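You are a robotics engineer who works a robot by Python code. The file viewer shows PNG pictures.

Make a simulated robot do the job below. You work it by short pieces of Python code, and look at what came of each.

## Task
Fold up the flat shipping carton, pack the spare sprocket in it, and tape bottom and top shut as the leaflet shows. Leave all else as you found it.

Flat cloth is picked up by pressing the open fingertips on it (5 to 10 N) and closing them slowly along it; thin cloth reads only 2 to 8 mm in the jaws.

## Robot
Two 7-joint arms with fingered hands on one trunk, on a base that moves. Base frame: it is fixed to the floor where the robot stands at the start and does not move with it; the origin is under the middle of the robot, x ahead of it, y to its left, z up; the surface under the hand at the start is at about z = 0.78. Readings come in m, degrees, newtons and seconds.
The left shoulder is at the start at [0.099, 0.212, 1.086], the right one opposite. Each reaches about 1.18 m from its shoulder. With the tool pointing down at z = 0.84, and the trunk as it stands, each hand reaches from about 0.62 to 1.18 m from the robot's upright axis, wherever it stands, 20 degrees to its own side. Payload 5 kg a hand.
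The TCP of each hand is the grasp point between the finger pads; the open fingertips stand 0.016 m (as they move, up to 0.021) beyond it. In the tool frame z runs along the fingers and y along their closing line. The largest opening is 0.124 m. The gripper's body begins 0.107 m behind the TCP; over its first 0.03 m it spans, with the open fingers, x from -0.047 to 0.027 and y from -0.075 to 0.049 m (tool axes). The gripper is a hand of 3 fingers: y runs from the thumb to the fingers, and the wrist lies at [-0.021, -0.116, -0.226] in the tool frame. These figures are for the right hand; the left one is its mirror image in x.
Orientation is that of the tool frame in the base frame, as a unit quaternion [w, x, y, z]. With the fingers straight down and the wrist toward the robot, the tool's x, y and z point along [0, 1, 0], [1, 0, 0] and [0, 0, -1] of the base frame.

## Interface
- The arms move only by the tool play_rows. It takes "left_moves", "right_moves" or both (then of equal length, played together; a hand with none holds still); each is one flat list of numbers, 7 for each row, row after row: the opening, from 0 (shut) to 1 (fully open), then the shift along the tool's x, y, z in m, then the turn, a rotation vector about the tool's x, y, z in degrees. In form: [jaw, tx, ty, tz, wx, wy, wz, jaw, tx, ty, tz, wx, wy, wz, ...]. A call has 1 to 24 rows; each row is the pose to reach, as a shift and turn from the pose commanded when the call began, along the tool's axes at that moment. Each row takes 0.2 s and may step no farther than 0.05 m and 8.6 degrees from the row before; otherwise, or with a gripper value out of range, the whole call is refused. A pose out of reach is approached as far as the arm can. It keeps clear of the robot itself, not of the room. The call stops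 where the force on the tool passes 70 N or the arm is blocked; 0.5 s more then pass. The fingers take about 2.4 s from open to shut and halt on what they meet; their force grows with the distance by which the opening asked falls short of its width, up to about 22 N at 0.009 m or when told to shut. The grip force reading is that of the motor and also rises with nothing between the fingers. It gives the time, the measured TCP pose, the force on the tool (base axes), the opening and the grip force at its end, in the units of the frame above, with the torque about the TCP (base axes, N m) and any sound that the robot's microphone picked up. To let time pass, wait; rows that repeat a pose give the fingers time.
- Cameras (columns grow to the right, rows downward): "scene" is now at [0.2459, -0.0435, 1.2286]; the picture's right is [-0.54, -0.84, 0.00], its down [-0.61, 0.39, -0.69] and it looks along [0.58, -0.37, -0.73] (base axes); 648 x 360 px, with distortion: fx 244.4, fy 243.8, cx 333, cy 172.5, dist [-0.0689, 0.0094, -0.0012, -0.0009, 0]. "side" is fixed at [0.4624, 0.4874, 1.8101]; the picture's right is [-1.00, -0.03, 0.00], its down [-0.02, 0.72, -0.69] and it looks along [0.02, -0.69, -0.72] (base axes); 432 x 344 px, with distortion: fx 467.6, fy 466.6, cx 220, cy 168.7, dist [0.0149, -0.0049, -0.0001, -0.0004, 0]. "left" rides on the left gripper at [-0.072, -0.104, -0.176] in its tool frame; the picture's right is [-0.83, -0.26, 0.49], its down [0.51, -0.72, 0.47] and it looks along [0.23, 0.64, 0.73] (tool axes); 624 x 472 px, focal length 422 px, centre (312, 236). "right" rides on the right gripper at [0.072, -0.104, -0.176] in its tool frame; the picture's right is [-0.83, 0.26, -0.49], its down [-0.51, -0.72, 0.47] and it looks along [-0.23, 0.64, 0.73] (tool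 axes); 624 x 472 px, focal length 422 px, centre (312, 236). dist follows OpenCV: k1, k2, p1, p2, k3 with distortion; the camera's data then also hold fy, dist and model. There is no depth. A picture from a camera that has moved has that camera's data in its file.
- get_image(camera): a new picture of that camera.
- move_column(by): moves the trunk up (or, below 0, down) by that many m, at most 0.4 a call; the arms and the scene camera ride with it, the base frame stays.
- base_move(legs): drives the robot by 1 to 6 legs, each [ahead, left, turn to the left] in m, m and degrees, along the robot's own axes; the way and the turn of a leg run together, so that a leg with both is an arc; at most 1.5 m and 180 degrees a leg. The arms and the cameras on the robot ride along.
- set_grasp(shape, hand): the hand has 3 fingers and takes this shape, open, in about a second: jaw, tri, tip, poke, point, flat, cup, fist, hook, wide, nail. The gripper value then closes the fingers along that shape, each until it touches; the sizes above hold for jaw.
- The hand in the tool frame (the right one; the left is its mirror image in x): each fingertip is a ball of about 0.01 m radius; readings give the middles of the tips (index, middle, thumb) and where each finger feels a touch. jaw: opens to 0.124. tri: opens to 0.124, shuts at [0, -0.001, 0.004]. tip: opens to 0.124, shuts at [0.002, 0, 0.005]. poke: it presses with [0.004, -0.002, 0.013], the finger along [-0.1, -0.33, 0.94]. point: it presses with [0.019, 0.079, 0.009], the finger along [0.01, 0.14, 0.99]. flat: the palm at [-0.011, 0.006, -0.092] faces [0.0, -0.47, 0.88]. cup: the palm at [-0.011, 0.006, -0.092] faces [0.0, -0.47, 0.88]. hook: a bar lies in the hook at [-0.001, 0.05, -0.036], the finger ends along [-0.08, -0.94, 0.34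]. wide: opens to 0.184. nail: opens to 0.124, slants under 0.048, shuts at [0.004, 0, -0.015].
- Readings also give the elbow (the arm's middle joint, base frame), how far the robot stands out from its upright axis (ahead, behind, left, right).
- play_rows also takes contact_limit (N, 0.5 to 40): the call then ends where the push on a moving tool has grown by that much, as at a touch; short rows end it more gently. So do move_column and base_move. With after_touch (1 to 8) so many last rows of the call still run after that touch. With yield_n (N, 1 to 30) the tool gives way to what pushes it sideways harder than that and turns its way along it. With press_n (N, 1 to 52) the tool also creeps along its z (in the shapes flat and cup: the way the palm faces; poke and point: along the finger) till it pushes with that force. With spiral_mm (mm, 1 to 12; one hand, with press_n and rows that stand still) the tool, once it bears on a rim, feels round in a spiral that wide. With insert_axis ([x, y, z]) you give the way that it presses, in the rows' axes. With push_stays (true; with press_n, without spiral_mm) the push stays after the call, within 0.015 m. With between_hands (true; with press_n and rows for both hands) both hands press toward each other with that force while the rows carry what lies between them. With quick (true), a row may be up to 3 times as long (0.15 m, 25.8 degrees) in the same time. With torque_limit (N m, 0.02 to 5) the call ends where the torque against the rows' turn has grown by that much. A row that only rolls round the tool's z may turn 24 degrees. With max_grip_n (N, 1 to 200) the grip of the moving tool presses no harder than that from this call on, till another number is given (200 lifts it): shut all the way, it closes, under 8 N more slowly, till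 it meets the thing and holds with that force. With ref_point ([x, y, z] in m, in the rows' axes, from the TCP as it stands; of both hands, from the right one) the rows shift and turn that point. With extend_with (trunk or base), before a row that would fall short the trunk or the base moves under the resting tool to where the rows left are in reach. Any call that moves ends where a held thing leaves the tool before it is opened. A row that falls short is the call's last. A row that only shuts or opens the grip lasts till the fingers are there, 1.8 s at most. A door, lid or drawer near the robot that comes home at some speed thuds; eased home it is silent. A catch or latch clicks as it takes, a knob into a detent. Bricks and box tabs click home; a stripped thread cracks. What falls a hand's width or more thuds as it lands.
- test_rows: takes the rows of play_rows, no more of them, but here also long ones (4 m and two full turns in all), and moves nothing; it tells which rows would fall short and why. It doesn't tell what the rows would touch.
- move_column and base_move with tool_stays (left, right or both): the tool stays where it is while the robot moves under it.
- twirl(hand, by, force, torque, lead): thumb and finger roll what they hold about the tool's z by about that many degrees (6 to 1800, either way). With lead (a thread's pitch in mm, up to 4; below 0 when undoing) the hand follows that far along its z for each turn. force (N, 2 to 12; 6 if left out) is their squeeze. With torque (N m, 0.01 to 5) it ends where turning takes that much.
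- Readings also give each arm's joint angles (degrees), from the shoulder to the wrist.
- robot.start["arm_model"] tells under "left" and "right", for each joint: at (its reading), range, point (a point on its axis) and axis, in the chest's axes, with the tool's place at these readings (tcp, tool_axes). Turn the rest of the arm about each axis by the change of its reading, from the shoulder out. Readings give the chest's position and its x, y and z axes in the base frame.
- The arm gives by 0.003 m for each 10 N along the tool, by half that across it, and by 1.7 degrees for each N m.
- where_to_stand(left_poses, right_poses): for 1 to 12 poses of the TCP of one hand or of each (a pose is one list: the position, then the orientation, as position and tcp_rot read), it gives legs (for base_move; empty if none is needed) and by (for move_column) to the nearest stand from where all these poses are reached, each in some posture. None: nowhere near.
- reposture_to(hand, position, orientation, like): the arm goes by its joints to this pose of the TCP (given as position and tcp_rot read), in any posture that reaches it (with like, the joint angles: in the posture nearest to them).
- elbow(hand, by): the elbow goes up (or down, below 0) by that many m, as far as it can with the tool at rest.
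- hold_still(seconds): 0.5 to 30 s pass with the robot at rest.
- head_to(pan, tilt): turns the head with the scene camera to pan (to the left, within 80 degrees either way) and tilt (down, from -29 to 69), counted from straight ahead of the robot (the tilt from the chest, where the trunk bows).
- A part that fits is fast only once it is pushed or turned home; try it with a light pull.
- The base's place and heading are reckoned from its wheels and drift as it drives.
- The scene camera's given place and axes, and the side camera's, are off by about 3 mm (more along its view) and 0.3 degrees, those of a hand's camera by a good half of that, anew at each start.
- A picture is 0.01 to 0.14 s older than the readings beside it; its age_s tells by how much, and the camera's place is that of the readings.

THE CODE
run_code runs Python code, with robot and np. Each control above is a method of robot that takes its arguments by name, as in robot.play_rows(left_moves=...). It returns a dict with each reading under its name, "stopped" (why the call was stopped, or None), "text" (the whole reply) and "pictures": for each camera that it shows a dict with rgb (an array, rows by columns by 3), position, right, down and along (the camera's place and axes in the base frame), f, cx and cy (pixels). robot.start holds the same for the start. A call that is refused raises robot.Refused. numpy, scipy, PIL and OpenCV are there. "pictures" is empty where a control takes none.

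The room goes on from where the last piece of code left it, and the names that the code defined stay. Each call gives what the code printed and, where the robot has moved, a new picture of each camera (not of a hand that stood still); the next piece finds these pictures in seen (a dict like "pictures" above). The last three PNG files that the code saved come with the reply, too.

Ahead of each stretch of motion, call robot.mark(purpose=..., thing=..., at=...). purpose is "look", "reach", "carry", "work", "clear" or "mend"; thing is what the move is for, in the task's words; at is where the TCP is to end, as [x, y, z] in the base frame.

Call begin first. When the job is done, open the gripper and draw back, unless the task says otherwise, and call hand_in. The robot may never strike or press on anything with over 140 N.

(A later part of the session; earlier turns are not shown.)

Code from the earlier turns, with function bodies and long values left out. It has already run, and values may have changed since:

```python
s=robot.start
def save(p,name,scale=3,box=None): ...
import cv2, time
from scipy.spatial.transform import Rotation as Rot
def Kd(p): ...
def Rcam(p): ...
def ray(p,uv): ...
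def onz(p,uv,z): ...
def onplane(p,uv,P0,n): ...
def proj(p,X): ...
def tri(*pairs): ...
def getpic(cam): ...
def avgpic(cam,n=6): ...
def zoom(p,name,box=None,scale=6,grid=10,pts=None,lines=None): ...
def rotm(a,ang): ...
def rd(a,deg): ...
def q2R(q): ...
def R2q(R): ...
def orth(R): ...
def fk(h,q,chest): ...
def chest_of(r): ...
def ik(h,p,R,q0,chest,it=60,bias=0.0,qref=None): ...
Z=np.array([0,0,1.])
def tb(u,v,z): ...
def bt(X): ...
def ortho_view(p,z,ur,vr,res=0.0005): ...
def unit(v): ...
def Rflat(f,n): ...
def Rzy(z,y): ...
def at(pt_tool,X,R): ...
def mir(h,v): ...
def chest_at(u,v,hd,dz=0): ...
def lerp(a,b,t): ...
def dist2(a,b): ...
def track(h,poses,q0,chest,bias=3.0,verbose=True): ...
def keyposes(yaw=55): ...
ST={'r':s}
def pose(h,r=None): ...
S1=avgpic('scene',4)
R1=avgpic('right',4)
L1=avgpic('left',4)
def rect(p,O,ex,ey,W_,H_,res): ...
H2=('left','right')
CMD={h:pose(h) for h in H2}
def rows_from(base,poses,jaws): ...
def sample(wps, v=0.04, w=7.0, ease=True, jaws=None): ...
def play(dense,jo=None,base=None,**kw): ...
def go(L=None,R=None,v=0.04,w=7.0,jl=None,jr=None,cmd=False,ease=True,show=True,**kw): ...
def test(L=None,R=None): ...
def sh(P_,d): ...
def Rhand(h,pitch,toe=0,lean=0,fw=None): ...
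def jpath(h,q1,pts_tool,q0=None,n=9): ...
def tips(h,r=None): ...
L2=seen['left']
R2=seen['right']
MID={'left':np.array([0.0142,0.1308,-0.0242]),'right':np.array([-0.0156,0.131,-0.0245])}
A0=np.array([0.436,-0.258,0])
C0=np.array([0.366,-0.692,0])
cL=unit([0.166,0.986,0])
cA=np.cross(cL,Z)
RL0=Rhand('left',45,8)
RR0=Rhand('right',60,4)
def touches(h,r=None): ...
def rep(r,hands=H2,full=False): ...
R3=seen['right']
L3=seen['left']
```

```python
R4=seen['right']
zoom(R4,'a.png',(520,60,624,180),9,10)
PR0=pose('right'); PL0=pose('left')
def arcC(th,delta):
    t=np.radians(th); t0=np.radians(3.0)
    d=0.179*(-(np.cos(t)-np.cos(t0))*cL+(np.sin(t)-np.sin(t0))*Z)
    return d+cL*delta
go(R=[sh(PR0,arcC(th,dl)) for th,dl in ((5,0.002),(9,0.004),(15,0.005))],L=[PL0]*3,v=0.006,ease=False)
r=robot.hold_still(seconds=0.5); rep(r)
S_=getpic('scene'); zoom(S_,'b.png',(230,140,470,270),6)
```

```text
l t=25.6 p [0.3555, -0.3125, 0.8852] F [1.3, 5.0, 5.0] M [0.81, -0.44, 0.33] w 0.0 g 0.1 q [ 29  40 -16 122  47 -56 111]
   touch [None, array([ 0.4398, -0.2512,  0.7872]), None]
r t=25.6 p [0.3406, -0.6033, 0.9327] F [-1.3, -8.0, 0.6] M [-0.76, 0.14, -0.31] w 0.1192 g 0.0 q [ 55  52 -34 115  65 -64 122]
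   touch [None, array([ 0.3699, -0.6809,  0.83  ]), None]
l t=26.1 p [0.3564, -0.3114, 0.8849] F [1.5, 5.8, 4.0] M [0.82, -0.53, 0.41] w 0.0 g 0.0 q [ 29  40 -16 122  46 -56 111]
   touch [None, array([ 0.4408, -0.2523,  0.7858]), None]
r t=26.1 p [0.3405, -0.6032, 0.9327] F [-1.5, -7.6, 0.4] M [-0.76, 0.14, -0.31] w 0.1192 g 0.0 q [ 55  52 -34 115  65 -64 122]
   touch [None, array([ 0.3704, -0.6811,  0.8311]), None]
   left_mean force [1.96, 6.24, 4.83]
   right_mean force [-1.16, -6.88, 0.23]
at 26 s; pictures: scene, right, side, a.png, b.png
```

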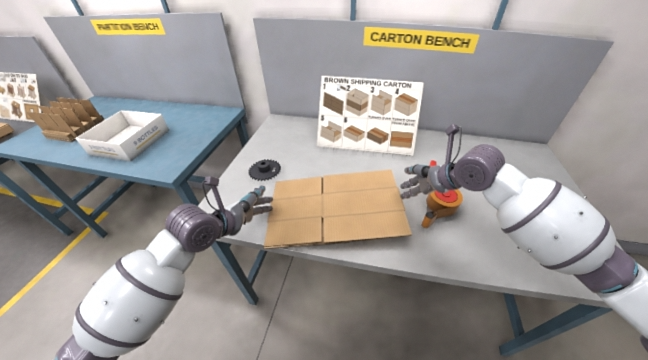

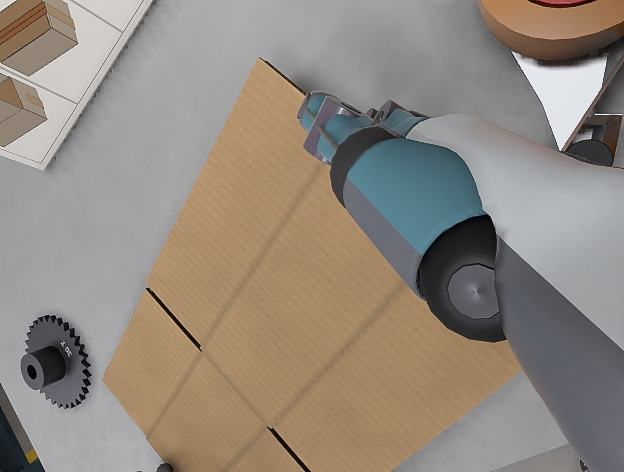

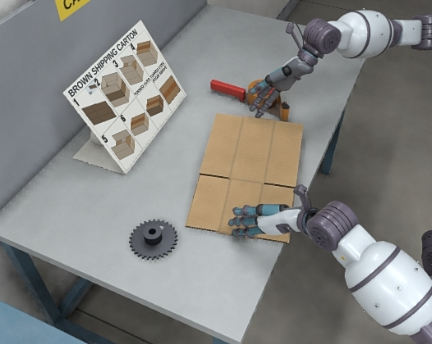

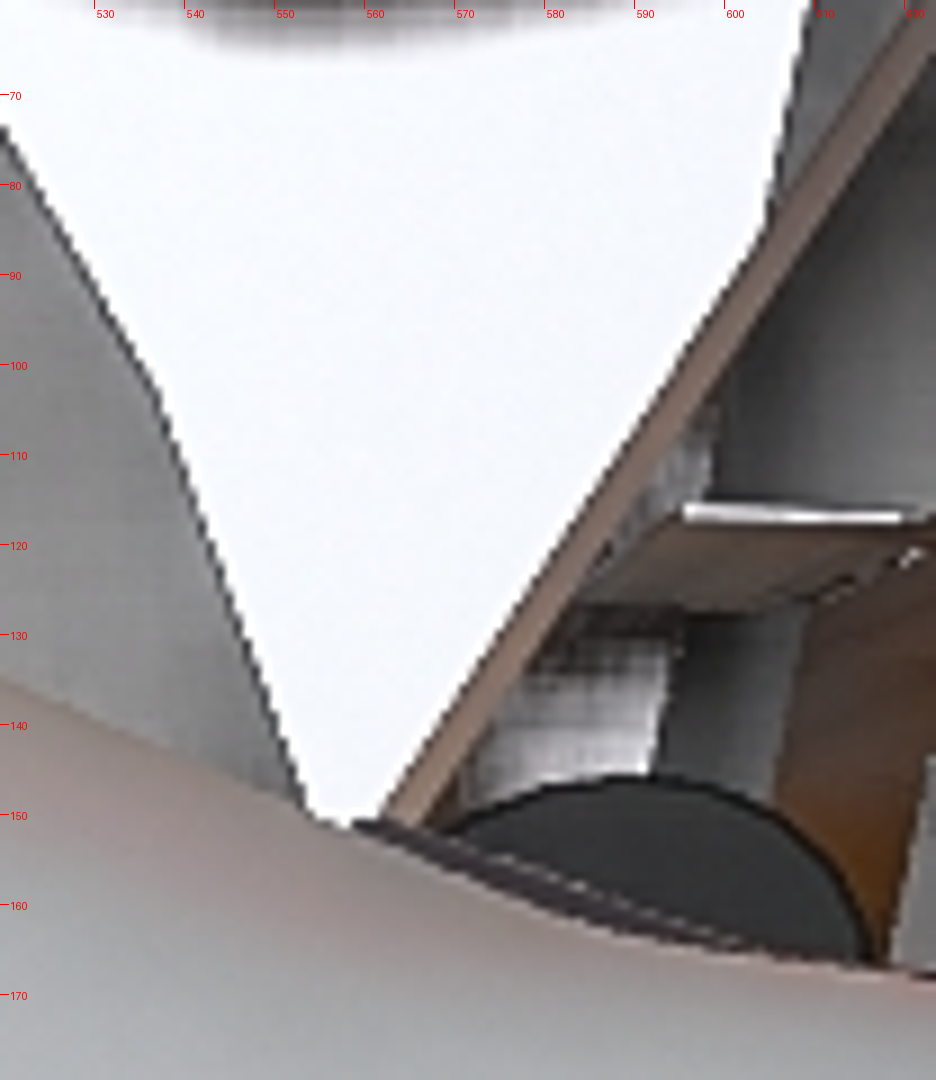

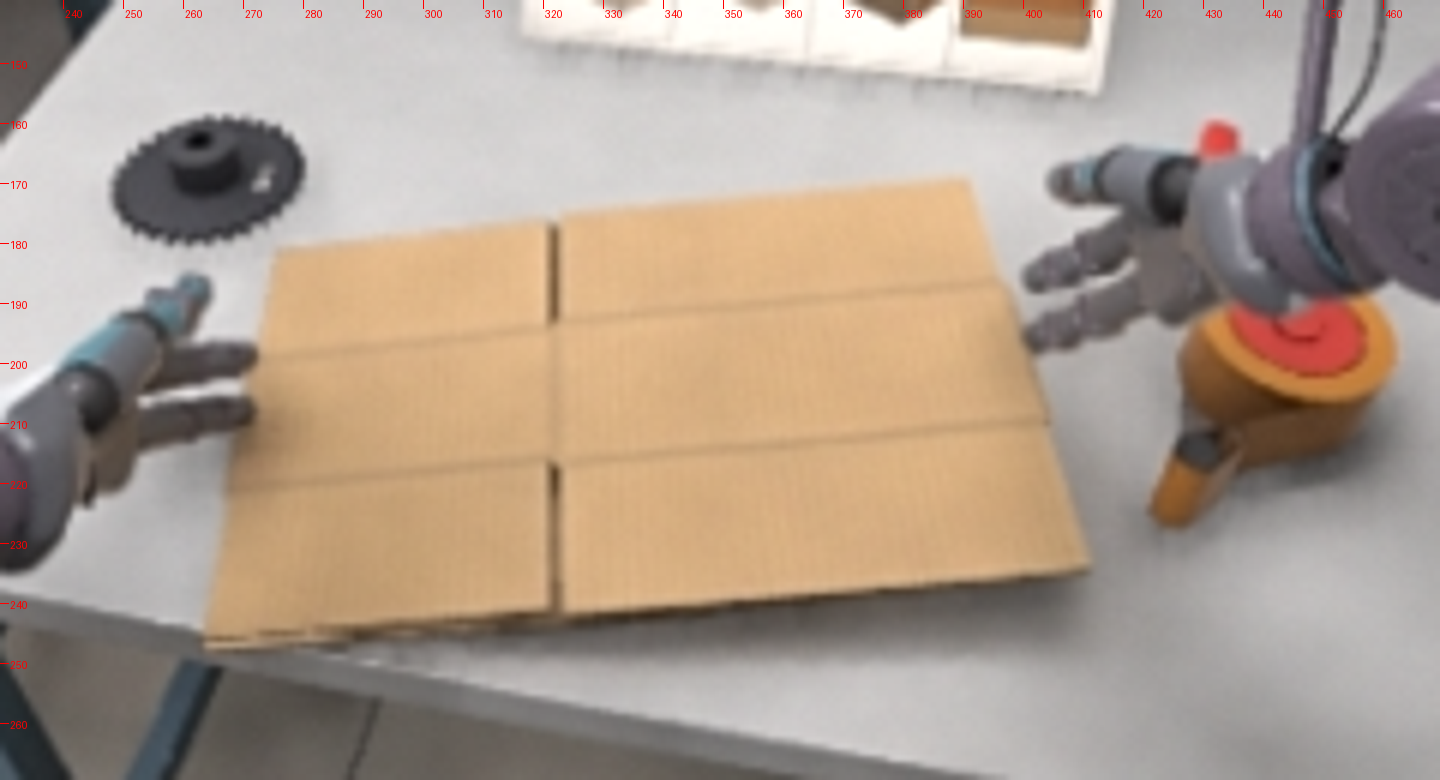

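```python
print(ST['r']['left_fingertips'],ST['r']['right_fingertips'],tips('left')[1],tips('right')[1])
go(R=[sh(PR0,arcC(th,dl)) for th,dl in ((17,0.009),(21,0.012))],L=[sh(PL0,-Z*0.002),sh(PL0,-Z*0.003)],v=0.004,ease=False,cmd=True)
print(tips('left')[1],tips('right')[1])
S_=getpic('scene'); zoom(S_,'b.png',(230,140,470,270),6)
```

```text
[[-0.0151, 0.115, -0.0251], [0.0151, 0.1308, -0.024], [-0.0511, 0.0686, -0.0584]] [[0.0164, 0.1179, -0.0307], [-0.0144, 0.1322, -0.0241], [0.0517, 0.0689, -0.0586]] [ 0.4377 -0.2526  0.7963] [ 0.3691 -0.6876  0.8311]
l t=27.8 p [0.3568, -0.309, 0.8825] F [0.5, 8.6, 7.0] M [1.21, -0.7, 0.66] w 0.0 g 0.1 q [ 29  40 -16 122  45 -56 111]
   touch [None, array([ 0.4409, -0.2467,  0.787 ]), None]
r t=27.8 p [0.341, -0.5932, 0.9514] F [-2.7, -10.5, 1.0] M [-1.15, 0.12, -0.45] w 0.1192 g 0.1 q [ 57  51 -35 116  64 -67 124]
   touch [None, array([ 0.3689, -0.673 ,  0.8503]), None]
[ 0.4397 -0.2463  0.7949] [ 0.3677 -0.6794  0.8515]
at 28 s; pictures: scene, right, side, b.png
```

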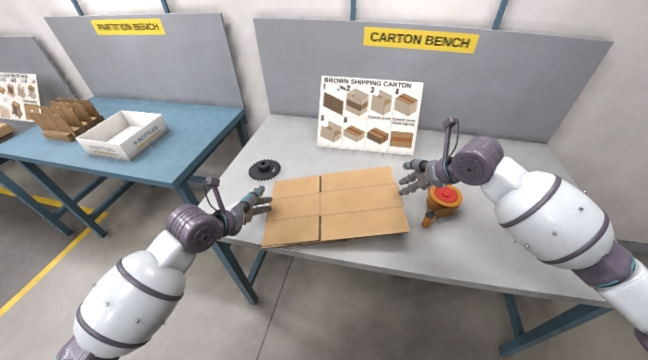

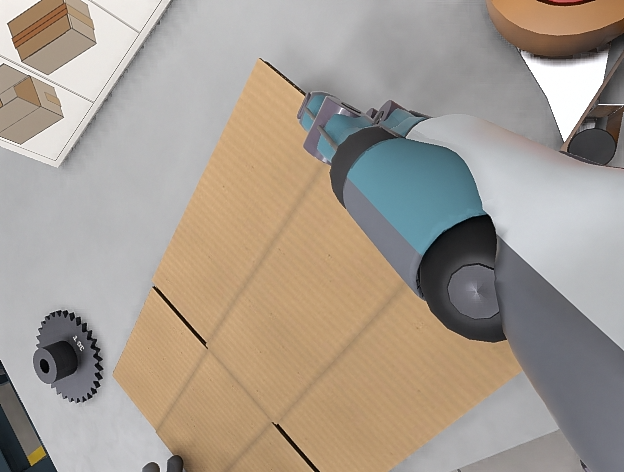

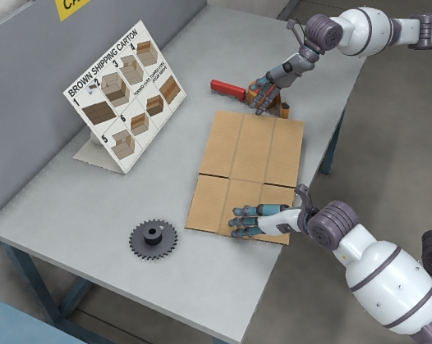

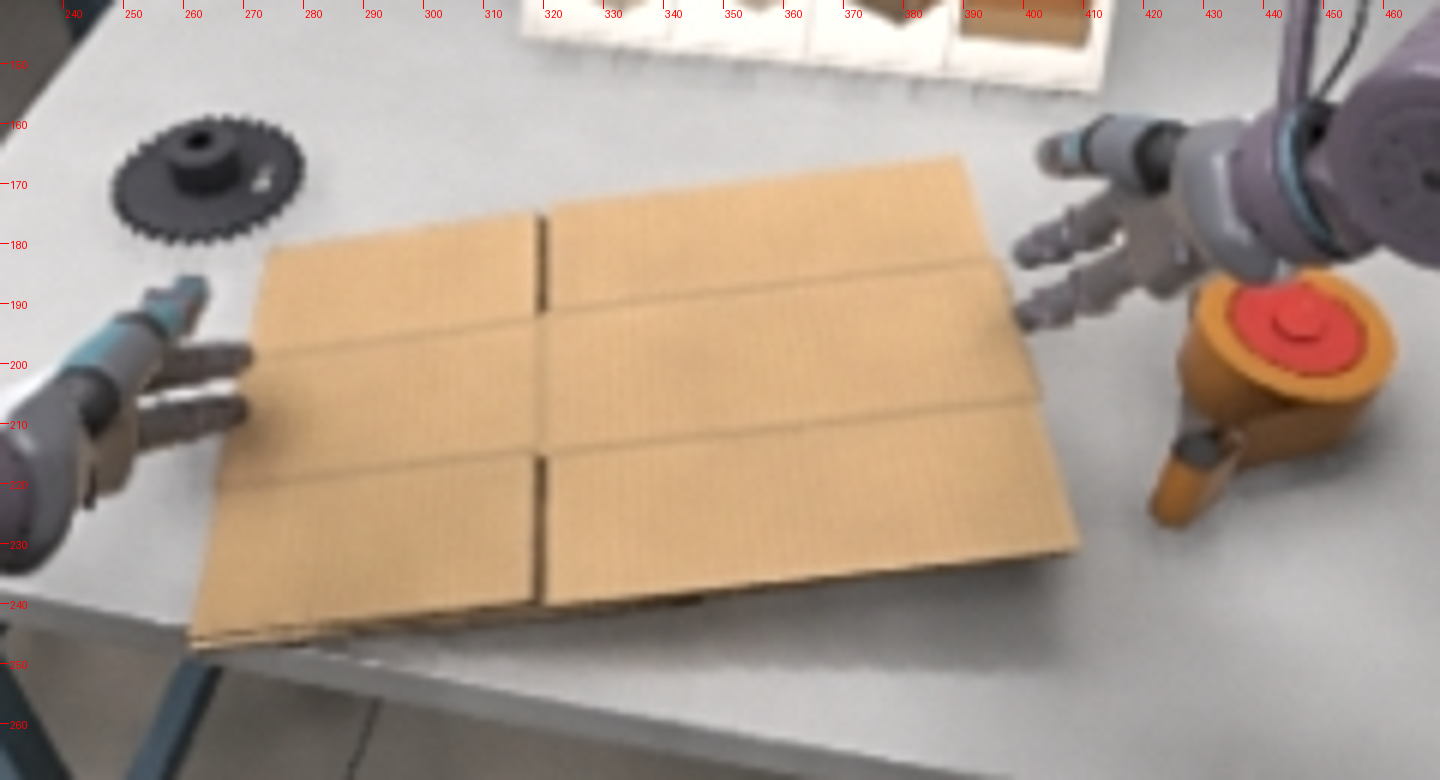

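```python
R5=seen['right']; S5=S_
zoom(R5,'a.png',(100,270,340,472),5,20)
zoom(R5,'b.png',(540,70,624,180),10,10)
print(tri((R5,(207,347)),(S5,(319.5,191.7))),tri((R5,(274,423)),(S5,(319.3,215))))
print(tri((R2,(233.8,322.1)),(S1,(325.9,196.6))),tri((R2,(291.8,384.4)),(S1,(326.6,219.8))))
```

```text
(array([ 0.4532, -0.4267,  0.8238]), [2.17, 0.61]) (array([ 0.358 , -0.4098,  0.8228]), [1.32, 0.39])
(array([ 0.4487, -0.4461,  0.8025]), [0.07, 0.02]) (array([ 0.3533, -0.4303,  0.8011]), [0.15, 0.05])
at 28 s; pictures: a.png, b.png
```

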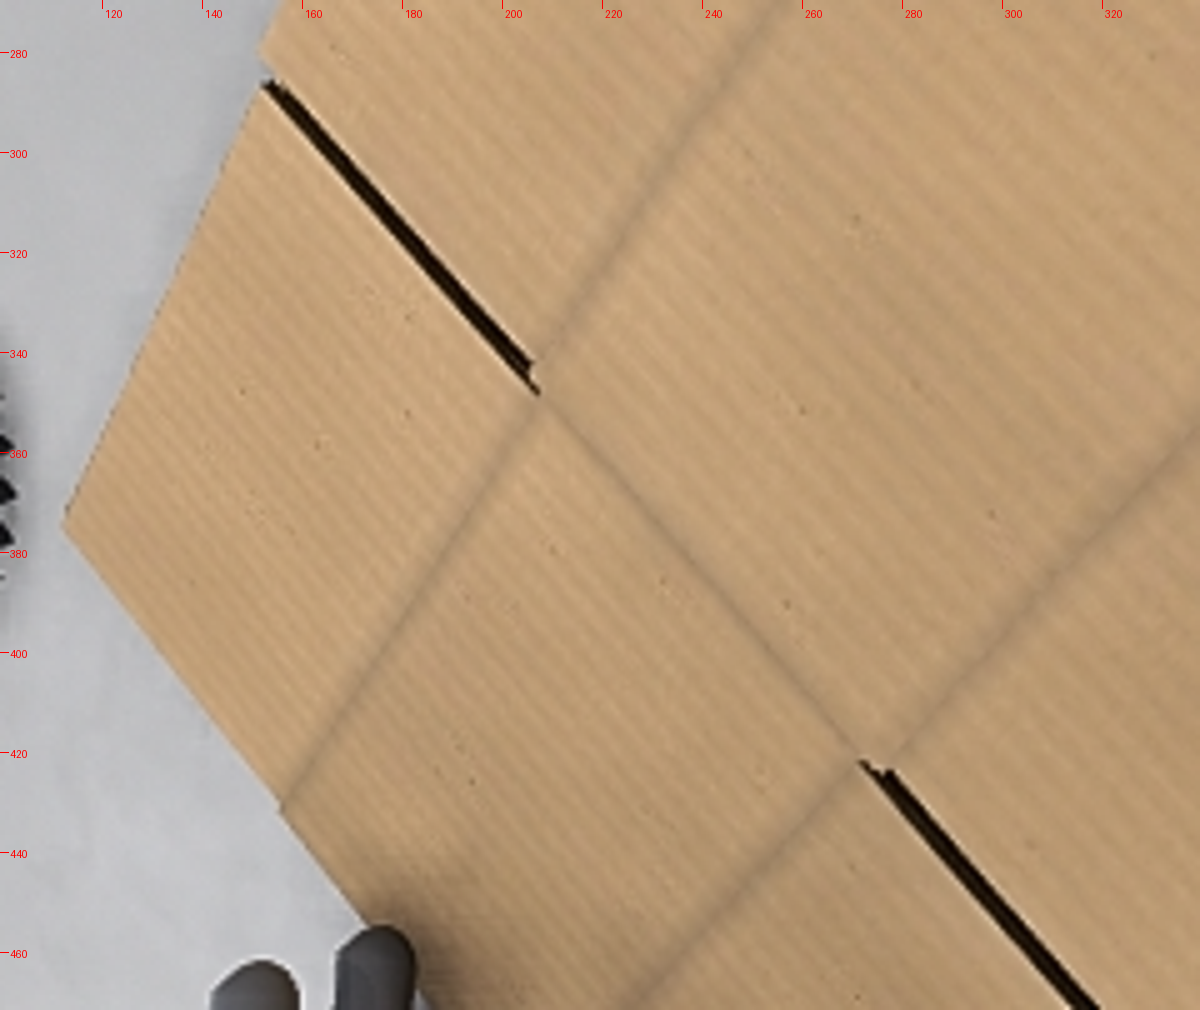

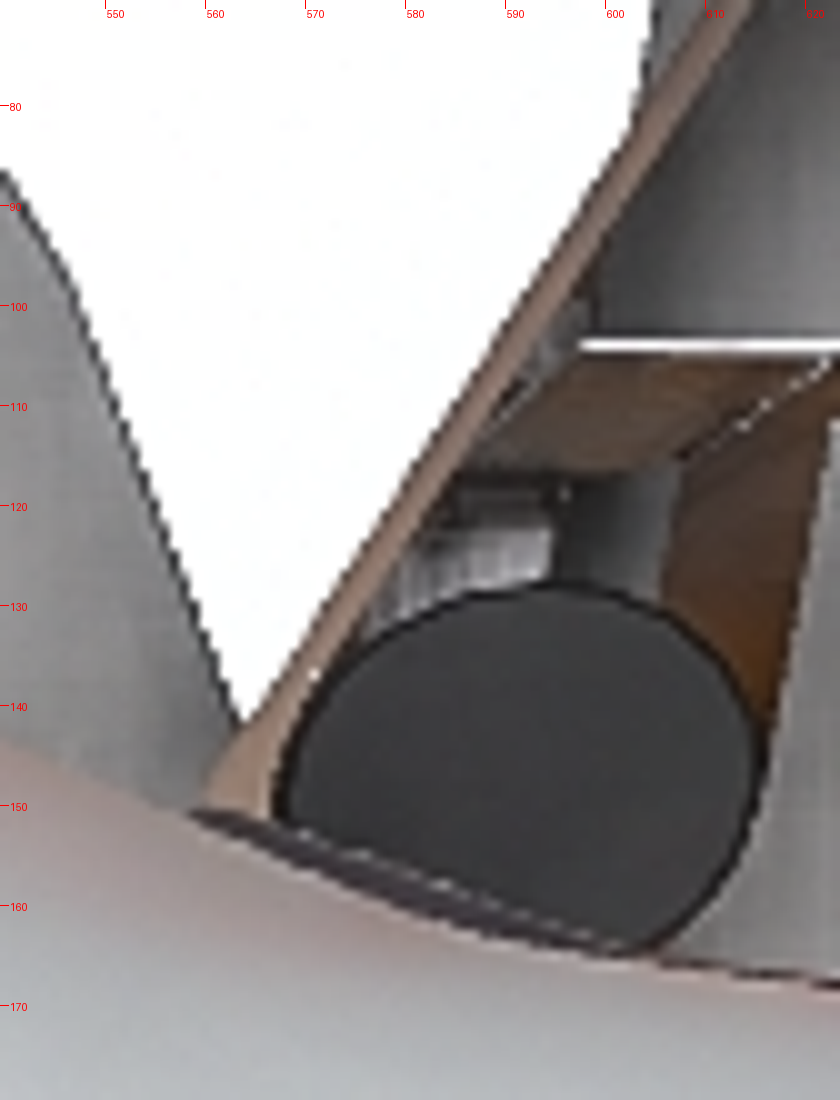

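```python
L5=avgpic('left',3)
a=np.hstack([L3['rgb'][250:472,80:400],L5['rgb'][250:472,80:400]])
zoom(a,'a.png',None,3,0)
zoom(L5,'b.png',None,2.2,50)
```

```text
at 28 s; pictures: a.png, b.png
```

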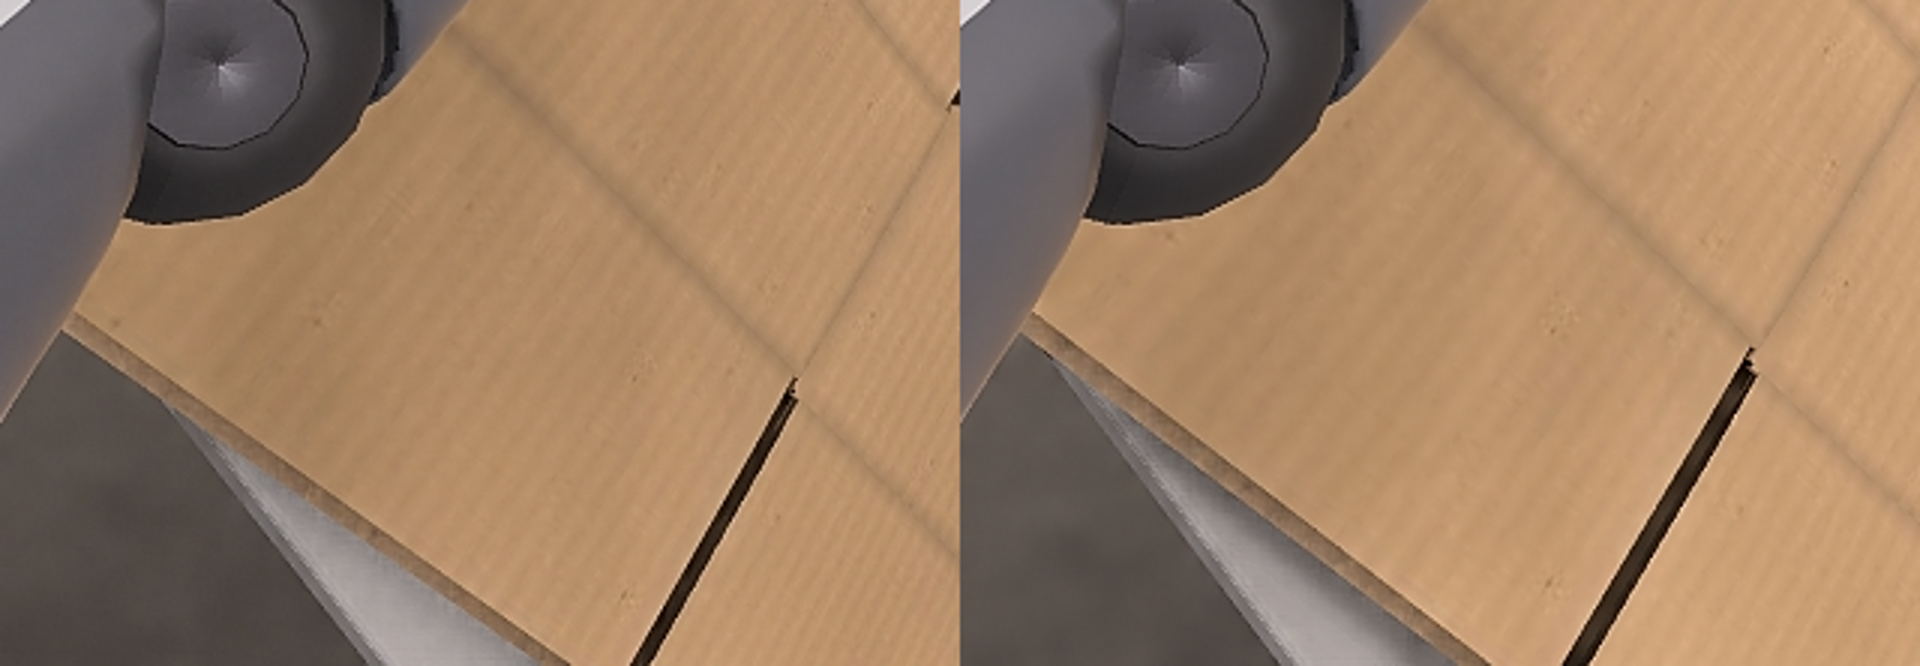

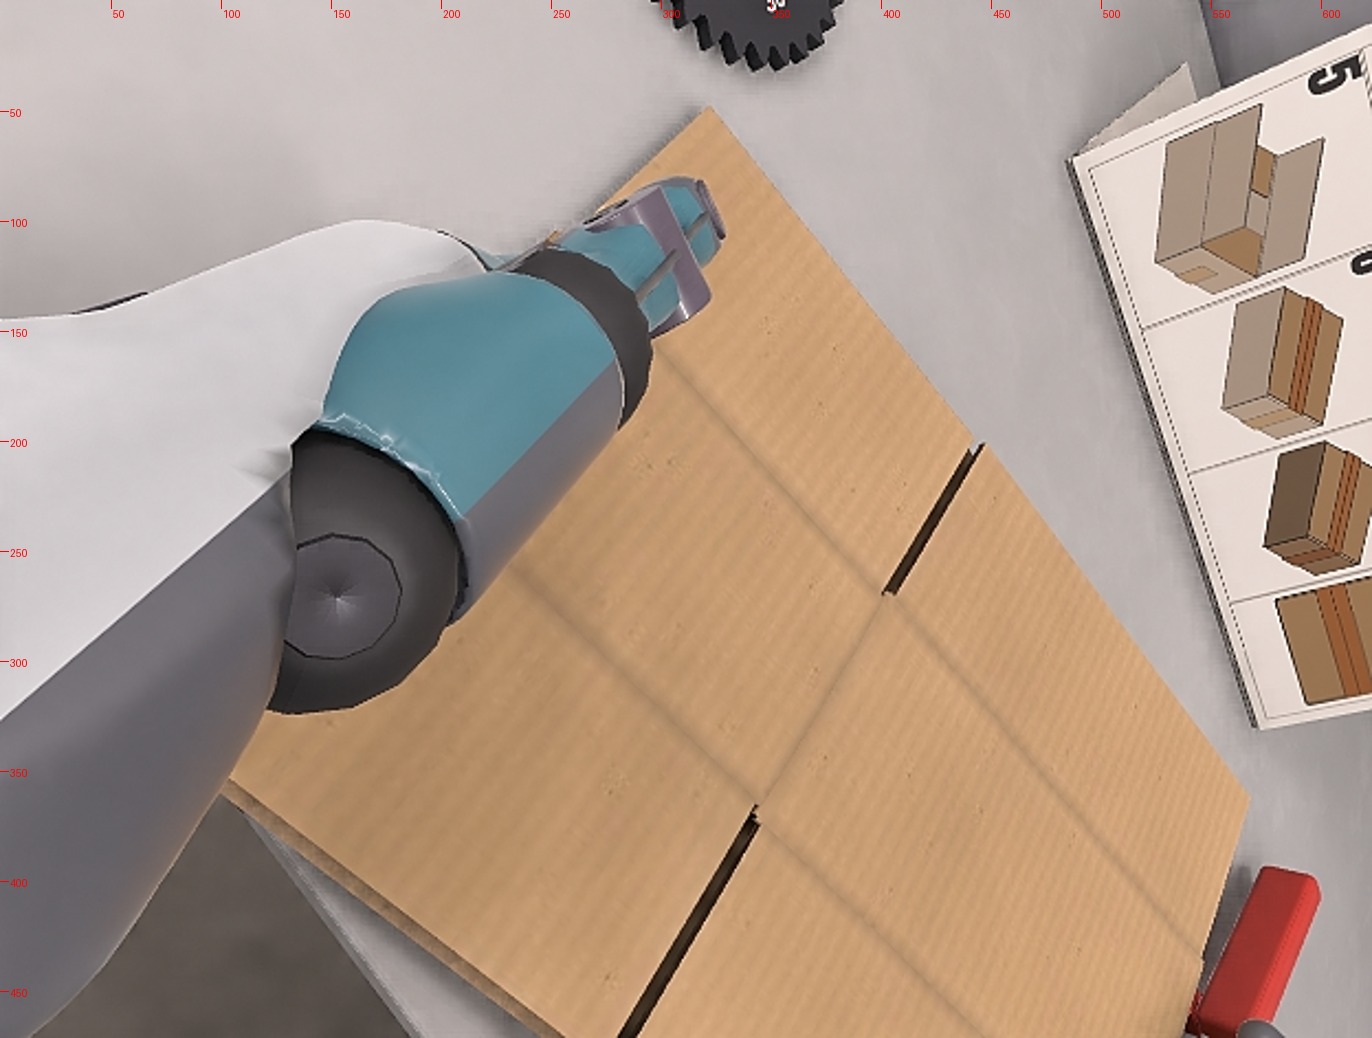

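```python
from scipy.optimize import least_squares
from scipy.ndimage import gaussian_filter, map_coordinates
def hp(p,s1,s2):
    g=p['rgb'].astype(float).mean(2); return gaussian_filter(g,s1)-gaussian_filter(g,s2)
def isboard(p):
    c=p['rgb'].astype(float); m=(c[...,0]>c[...,2]*1.35)&(c[...,0]<c[...,1]*1.5)
    m=cv2.morphologyEx(m.astype(np.uint8),cv2.MORPH_CLOSE,np.ones((9,9),np.uint8))
    return cv2.erode(m,np.ones((13,13),np.uint8))>0
B0=np.array([0.4055,-0.433,0.7945])
def panelpts(kind):
    a=np.arange(-0.135,0.135,0.0012); b=np.arange(0.006,0.17 if kind=='W' else 0.25,0.0012); aa,bb=np.meshgrid(a,b)
    d=unit(cL-Z*0.047) if kind=='W' else -cL
    return (B0+aa[...,None]*cA+bb[...,None]*d).reshape(-1,3)
def fitpanel(kind,ref,cur,x0):
    X=panelpts(kind); x=np.array(x0,float)
    tf=lambda x,X:(X-B0)@Rot.from_rotvec(x[3]*cA+x[4]*cL+x[5]*Z).as_matrix().T+B0+x[:3]
    def inside(p,uv,m):
        ok=(uv[:,0]>8)&(uv[:,0]<615)&(uv[:,1]>8)&(uv[:,1]<463); i=np.clip(uv.round().astype(int),0,[623,471]); return ok&m[i[:,1],i[:,0]]
    for s1,s2 in ((3,12),(1.8,8),(1,5)):
        u0=proj(ref,X); ok=inside(ref,u0,isboard(ref))&inside(cur,proj(cur,tf(x,X)),isboard(cur)); XX=X[ok][::2]
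        I0=map_coordinates(hp(ref,s1,s2),u0[ok][::2].T[::-1],order=1); I1=hp(cur,s1,s2)
        f=lambda x:map_coordinates(I1,proj(cur,tf(x,XX)).T[::-1],order=1,mode='nearest')-I0
        o=least_squares(f,x,x_scale=[.001]*3+[.005]*3,diff_step=None,jac='3-point',loss='soft_l1',max_nfev=25); x=o.x
    return x,np.corrcoef(f(x)+I0,I0)[0,1]
for nm,ref,cur in (('L',L3,L5),('R',R3,R5)):
    for kind in 'WL':
        best=None
        for dy in (0.014,0.018):
          for dz in (0.021,0.025):
            x,c=fitpanel(kind,ref,cur,[0.002,dy,dz,-0.13,0,0])
            if best is None or c>best[1]: best=(x,c)
        x,c=best; print(nm,kind,x[:3],np.degrees(x[3:]),c)
```

```text
L W [ 0.0144 -0.0068 -0.002 ] [ 3.2392 -6.3937  5.6807] 0.7292134270267788
L L [0.0034 0.0189 0.0244] [-7.6192  0.0601 -0.5433] 0.9654567023311528
R W [0.0044 0.0215 0.0215] [-7.77   -0.0561 -0.3679] 0.9634892023366769
R L [0.0043 0.0207 0.0217] [-7.5789  0.0736 -0.3772] 0.9755052431830255
at 28 s; pictures: none, as the robot has not moved
```

```python
dg=unit(np.array([0.4409,-0.2467,0.784])-np.array([0.3689,-0.673,0.8503]))
PR1=CMD['right']; PL1=CMD['left']
go(R=[sh(PR1,dg*0.014+Z*0.012+cL*0.002)],L=[sh(PL1,-Z*0.002-cL*0.003)],v=0.003,ease=False,cmd=True)
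print(tips('left')[1],tips('right')[1],ST['r']['left_fingertips'],ST['r']['right_fingertips'])
S_=getpic('scene'); zoom(S_,'b.png',(230,140,470,270),6)
```

```text
l t=29.8 p [0.357, -0.3087, 0.8805] F [3.4, 14.2, 7.3] M [1.76, -0.88, 0.98] w 0.0 g 0.0 q [ 29  39 -16 122  43 -57 112]
   touch [None, array([ 0.4421, -0.2415,  0.786 ]), None]
r t=29.8 p [0.3454, -0.5813, 0.9609] F [-2.5, -17.4, 3.9] M [-1.96, 0.24, -0.69] w 0.1192 g 0.1 q [ 59  50 -36 118  62 -70 127]
   touch [None, array([ 0.373 , -0.6662,  0.8621]), None]
[ 0.4395 -0.2426  0.7939] [ 0.3714 -0.6724  0.8625] [[-0.0151, 0.115, -0.0251], [0.015, 0.1332, -0.0266], [-0.0511, 0.0686, -0.0584]] [[0.0164, 0.1179, -0.0307], [-0.015, 0.1332, -0.0265], [0.0517, 0.0689, -0.0586]]
at 30 s; pictures: scene, right, side, b.png
```

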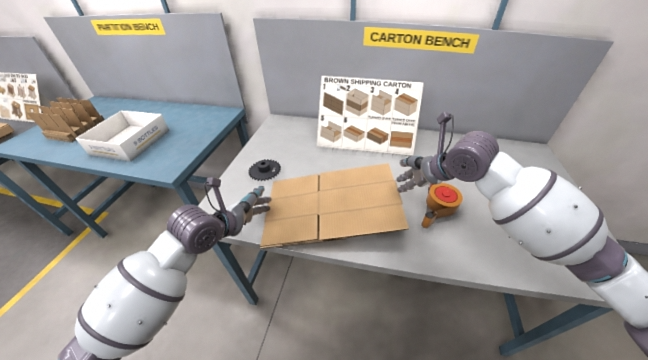

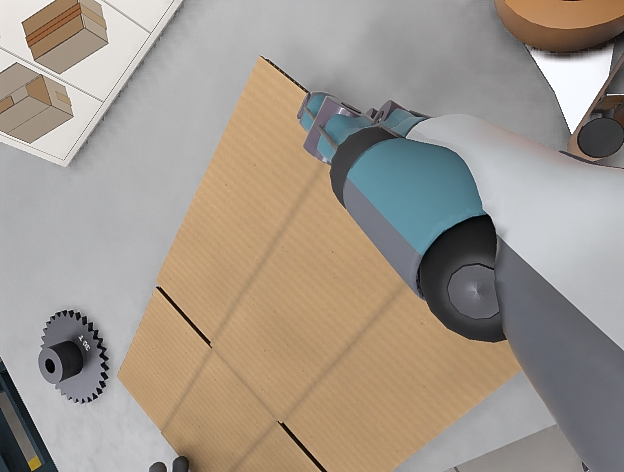

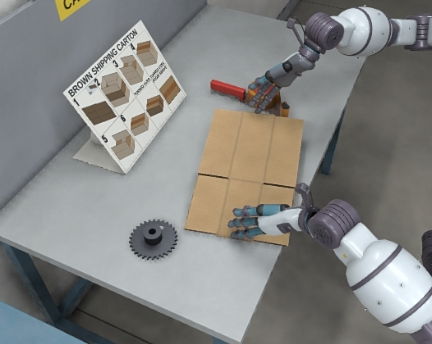

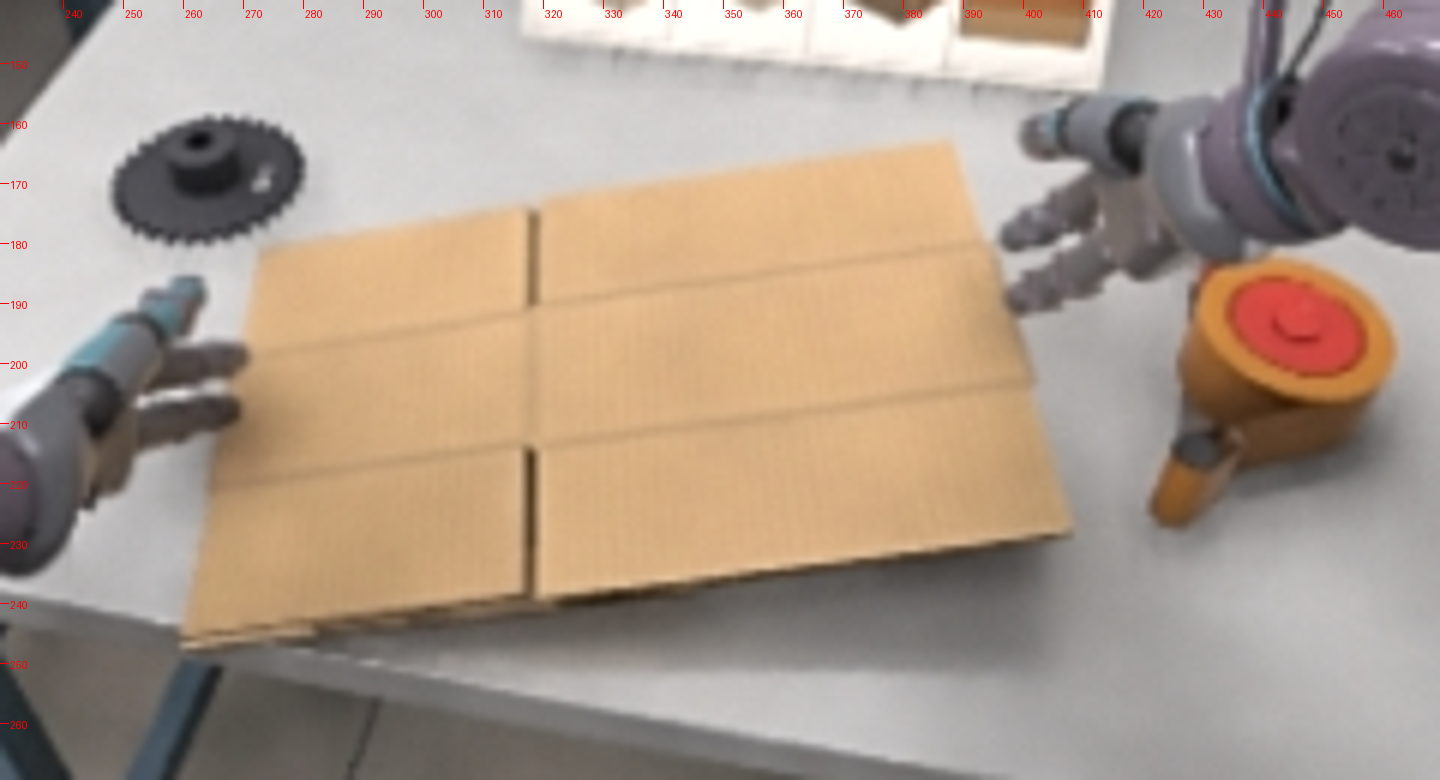

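```python
R6=avgpic('right',3); L6=avgpic('left',3)
def fit2(ref,cur,x0):
    res={}
    for kind in 'LW':
        best=None
        for d in ((0,0),(0.003,0),(0,0.003),(-0.003,0),(0,-0.003)):
            x1=np.array(x0,float); x1[1]+=d[0]; x1[2]+=d[1]
            x,c=fitpanel(kind,ref,cur,x1)
            if best is None or c>best[1]: best=(x,c)
            if c>0.93: break
        x,c=best; print(kind,x[:3],np.degrees(x[3:]),round(c,3)); x0=x; res[kind]=x
    print('dtheta',np.degrees(res['L'][3]-res['W'][3]))
fit2(R3,R6,[0.005,0.027,0.027,-0.158,0,0]); fit2(L3,L6,[0.005,0.025,0.029,-0.158,0,0])
zoom(R6,'a.png',(540,40,624,180),9,10)
```

```text
L [0.0067 0.029  0.0207] [-12.1504  -0.633   -0.7157] 0.845
W [0.0053 0.0256 0.026 ] [-9.204  -0.1447 -0.1534] 0.967
dtheta -2.9463454232297273
L [0.005  0.0256 0.0276] [-8.9564  0.025  -0.2791] 0.957
W [0.0141 0.0055 0.007 ] [-0.5078 -6.1805  5.3425] 0.727
dtheta -8.448622835222844
at 30 s; pictures: a.png
```

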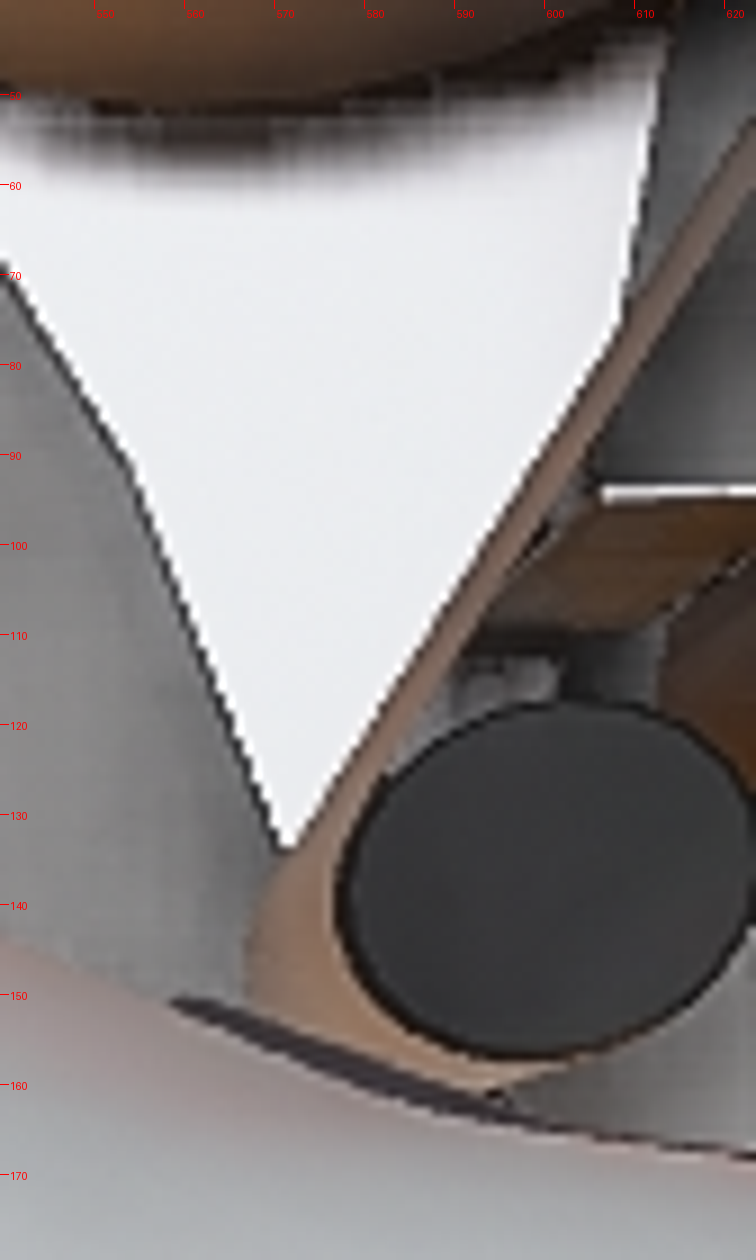

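```python
dg=unit(np.array([0.4421,-0.2415,0.784])-np.array([0.373,-0.6662,0.8621]))
PR1=CMD['right']; PL1=CMD['left']
go(R=[sh(PR1,dg*0.012+Z*0.012+cL*0.002)],L=[sh(PL1,-Z*0.002-cL*0.008)],v=0.003,ease=False,cmd=True)
print(tips('left')[1],tips('right')[1],ST['r']['left_fingertips'],ST['r']['right_fingertips'])
S_=getpic('scene'); zoom(S_,'b.png',(230,140,470,270),5)
```

```text
l t=31.5 p [0.3568, -0.3127, 0.8803] F [5.2, 21.1, 7.7] M [2.43, -1.13, 1.47] w 0.0 g 0.0 q [ 29  38 -16 123  40 -58 113]
   touch [None, array([ 0.442 , -0.2411,  0.7878]), None]
r t=31.5 p [0.348, -0.5732, 0.9725] F [-5.0, -25.5, 4.2] M [-2.91, 0.33, -1.05] w 0.1192 g 0.1 q [ 60  49 -36 119  59 -73 129]
   touch [None, array([ 0.3741, -0.663 ,  0.876 ]), None]
[ 0.4392 -0.2427  0.7957] [ 0.3727 -0.6696  0.8775] [[-0.0151, 0.115, -0.0251], [0.0153, 0.1339, -0.0261], [-0.0511, 0.0686, -0.0584]] [[0.0164, 0.1179, -0.0307], [-0.0142, 0.1339, -0.0282], [0.0517, 0.0689, -0.0586]]
at 32 s; pictures: scene, right, left, side, b.png
```

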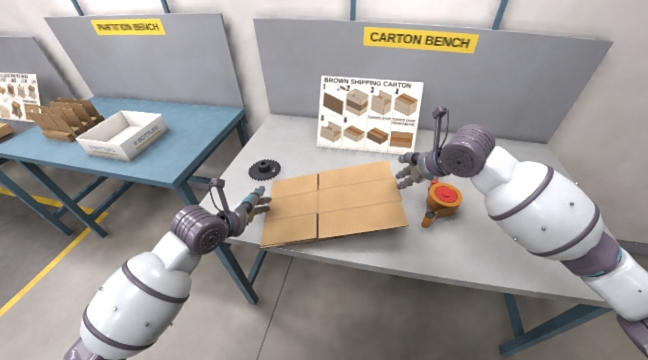

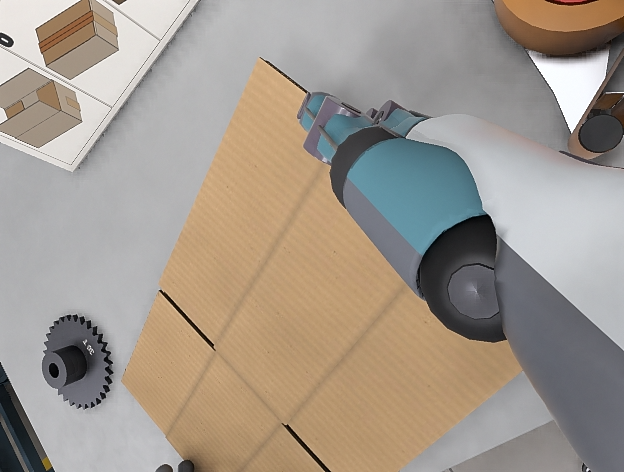

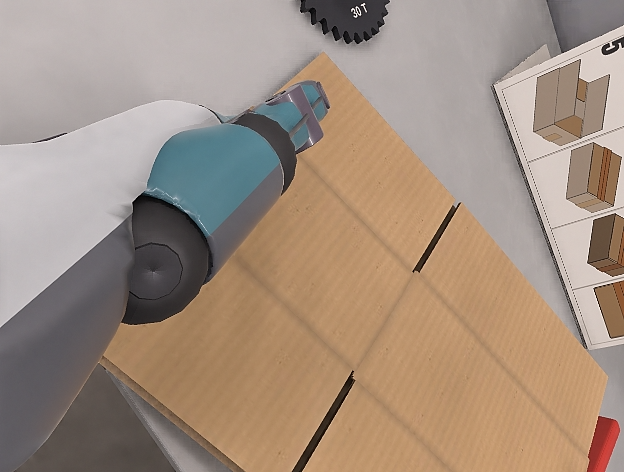

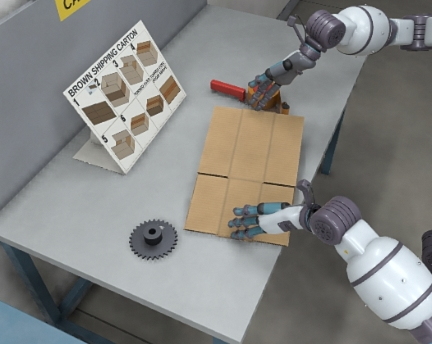

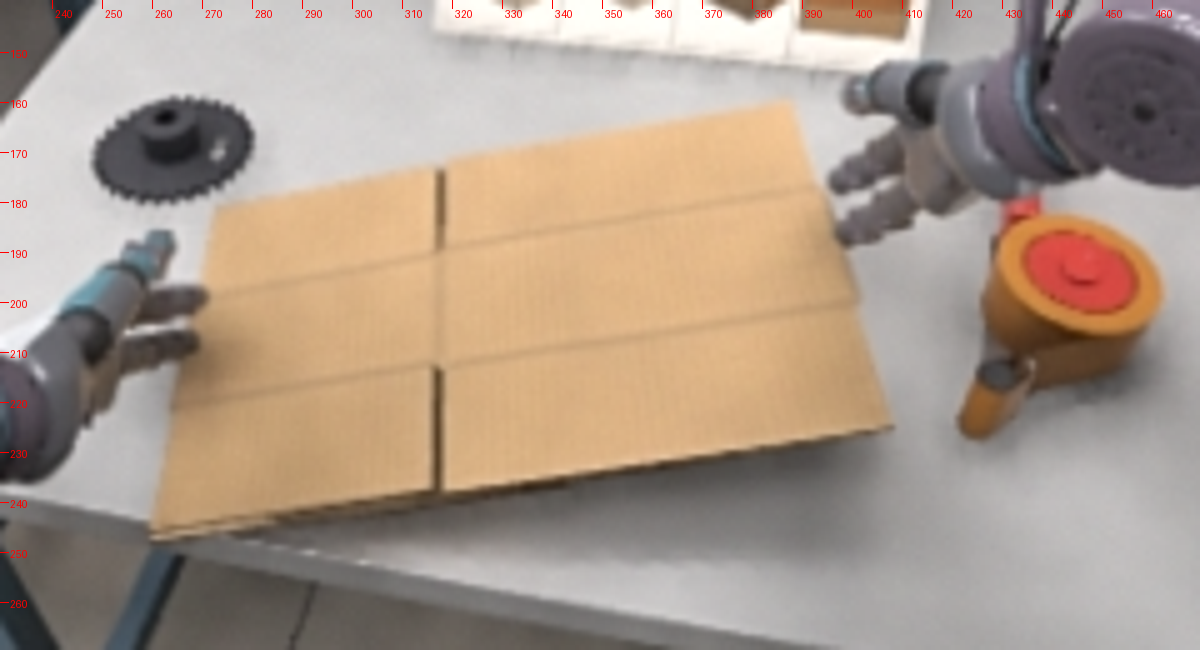

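```python
R7=avgpic('right',3); L7=avgpic('left',3)
XW=panelpts('W');XL=panelpts('L')
def fitboth(ref,cur,x0):
    x=np.array(list(x0)+[0.],float)
    def tf(x,X,k): return (X-B0)@Rot.from_rotvec((x[3]-(x[6] if k else 0))*cA+x[4]*cL+x[5]*Z).as_matrix().T+B0+x[:3]
    def inside(p,uv,m):
        ok=(uv[:,0]>8)&(uv[:,0]<615)&(uv[:,1]>8)&(uv[:,1]<463); i=np.clip(uv.round().astype(int),0,[623,471]); return ok&m[i[:,1],i[:,0]]
    mr,mc=isboard(ref),isboard(cur)
    for s1,s2 in ((4,14),(2.5,10),(1.5,6),(1,5)):
        XX=[];I0=[];Ir=hp(ref,s1,s2);I1=hp(cur,s1,s2)
        for k,X in enumerate((XL[::3],XW[::3])):
            u0=proj(ref,X); ok=inside(ref,u0,mr)&inside(cur,proj(cur,tf(x,X,k)),mc); XX.append(X[ok]); I0.append(map_coordinates(Ir,u0[ok].T[::-1],order=1))
        I0=np.concatenate(I0)
        f=lambda x:np.concatenate([map_coordinates(I1,proj(cur,tf(x,XX[k],k)).T[::-1],order=1,mode='nearest') for k in (0,1)])-I0
        x=least_squares(f,x,x_scale=[.001]*3+[.005]*4,loss='soft_l1',max_nfev=25).x
    print(x[:3],np.degrees(x[3:]),round(np.corrcoef(f(x)+I0,I0)[0,1],3)); return x
fitboth(R3,R4,[0.002,0.01,0,0,0,0])
fitboth(R3,R5,[0.0043,0.021,0.0216,-0.1325,0,0])
fitboth(R3,R6,[0.0053,0.0256,0.026,-0.157,0,0])
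fitboth(R3,R7,[0.0053,0.027,0.032,-0.19,0,0])
fitboth(L3,L7,[0.005,0.026,0.033,-0.19,0,0])
zoom(R7,'a.png',(240,40,340,120),10,10)
```

```text
[ 0.004   0.0159 -0.005 ] [-3.3561 -0.2839 -0.5451 -4.138 ] 0.881
[0.0053 0.0245 0.0172] [-10.5928  -0.2242  -0.7151  -3.843 ] 0.872
[0.0081 0.0339 0.0149] [-14.0601  -0.6509  -0.8213  -6.6141] 0.836
[0.0089 0.0315 0.0274] [-14.0284  -0.383   -0.4858  -3.9599] 0.871
[0.0151 0.0049 0.0105] [-5.5681 -6.1411  5.2002 -6.5697] 0.768
at 32 s; pictures: a.png
```

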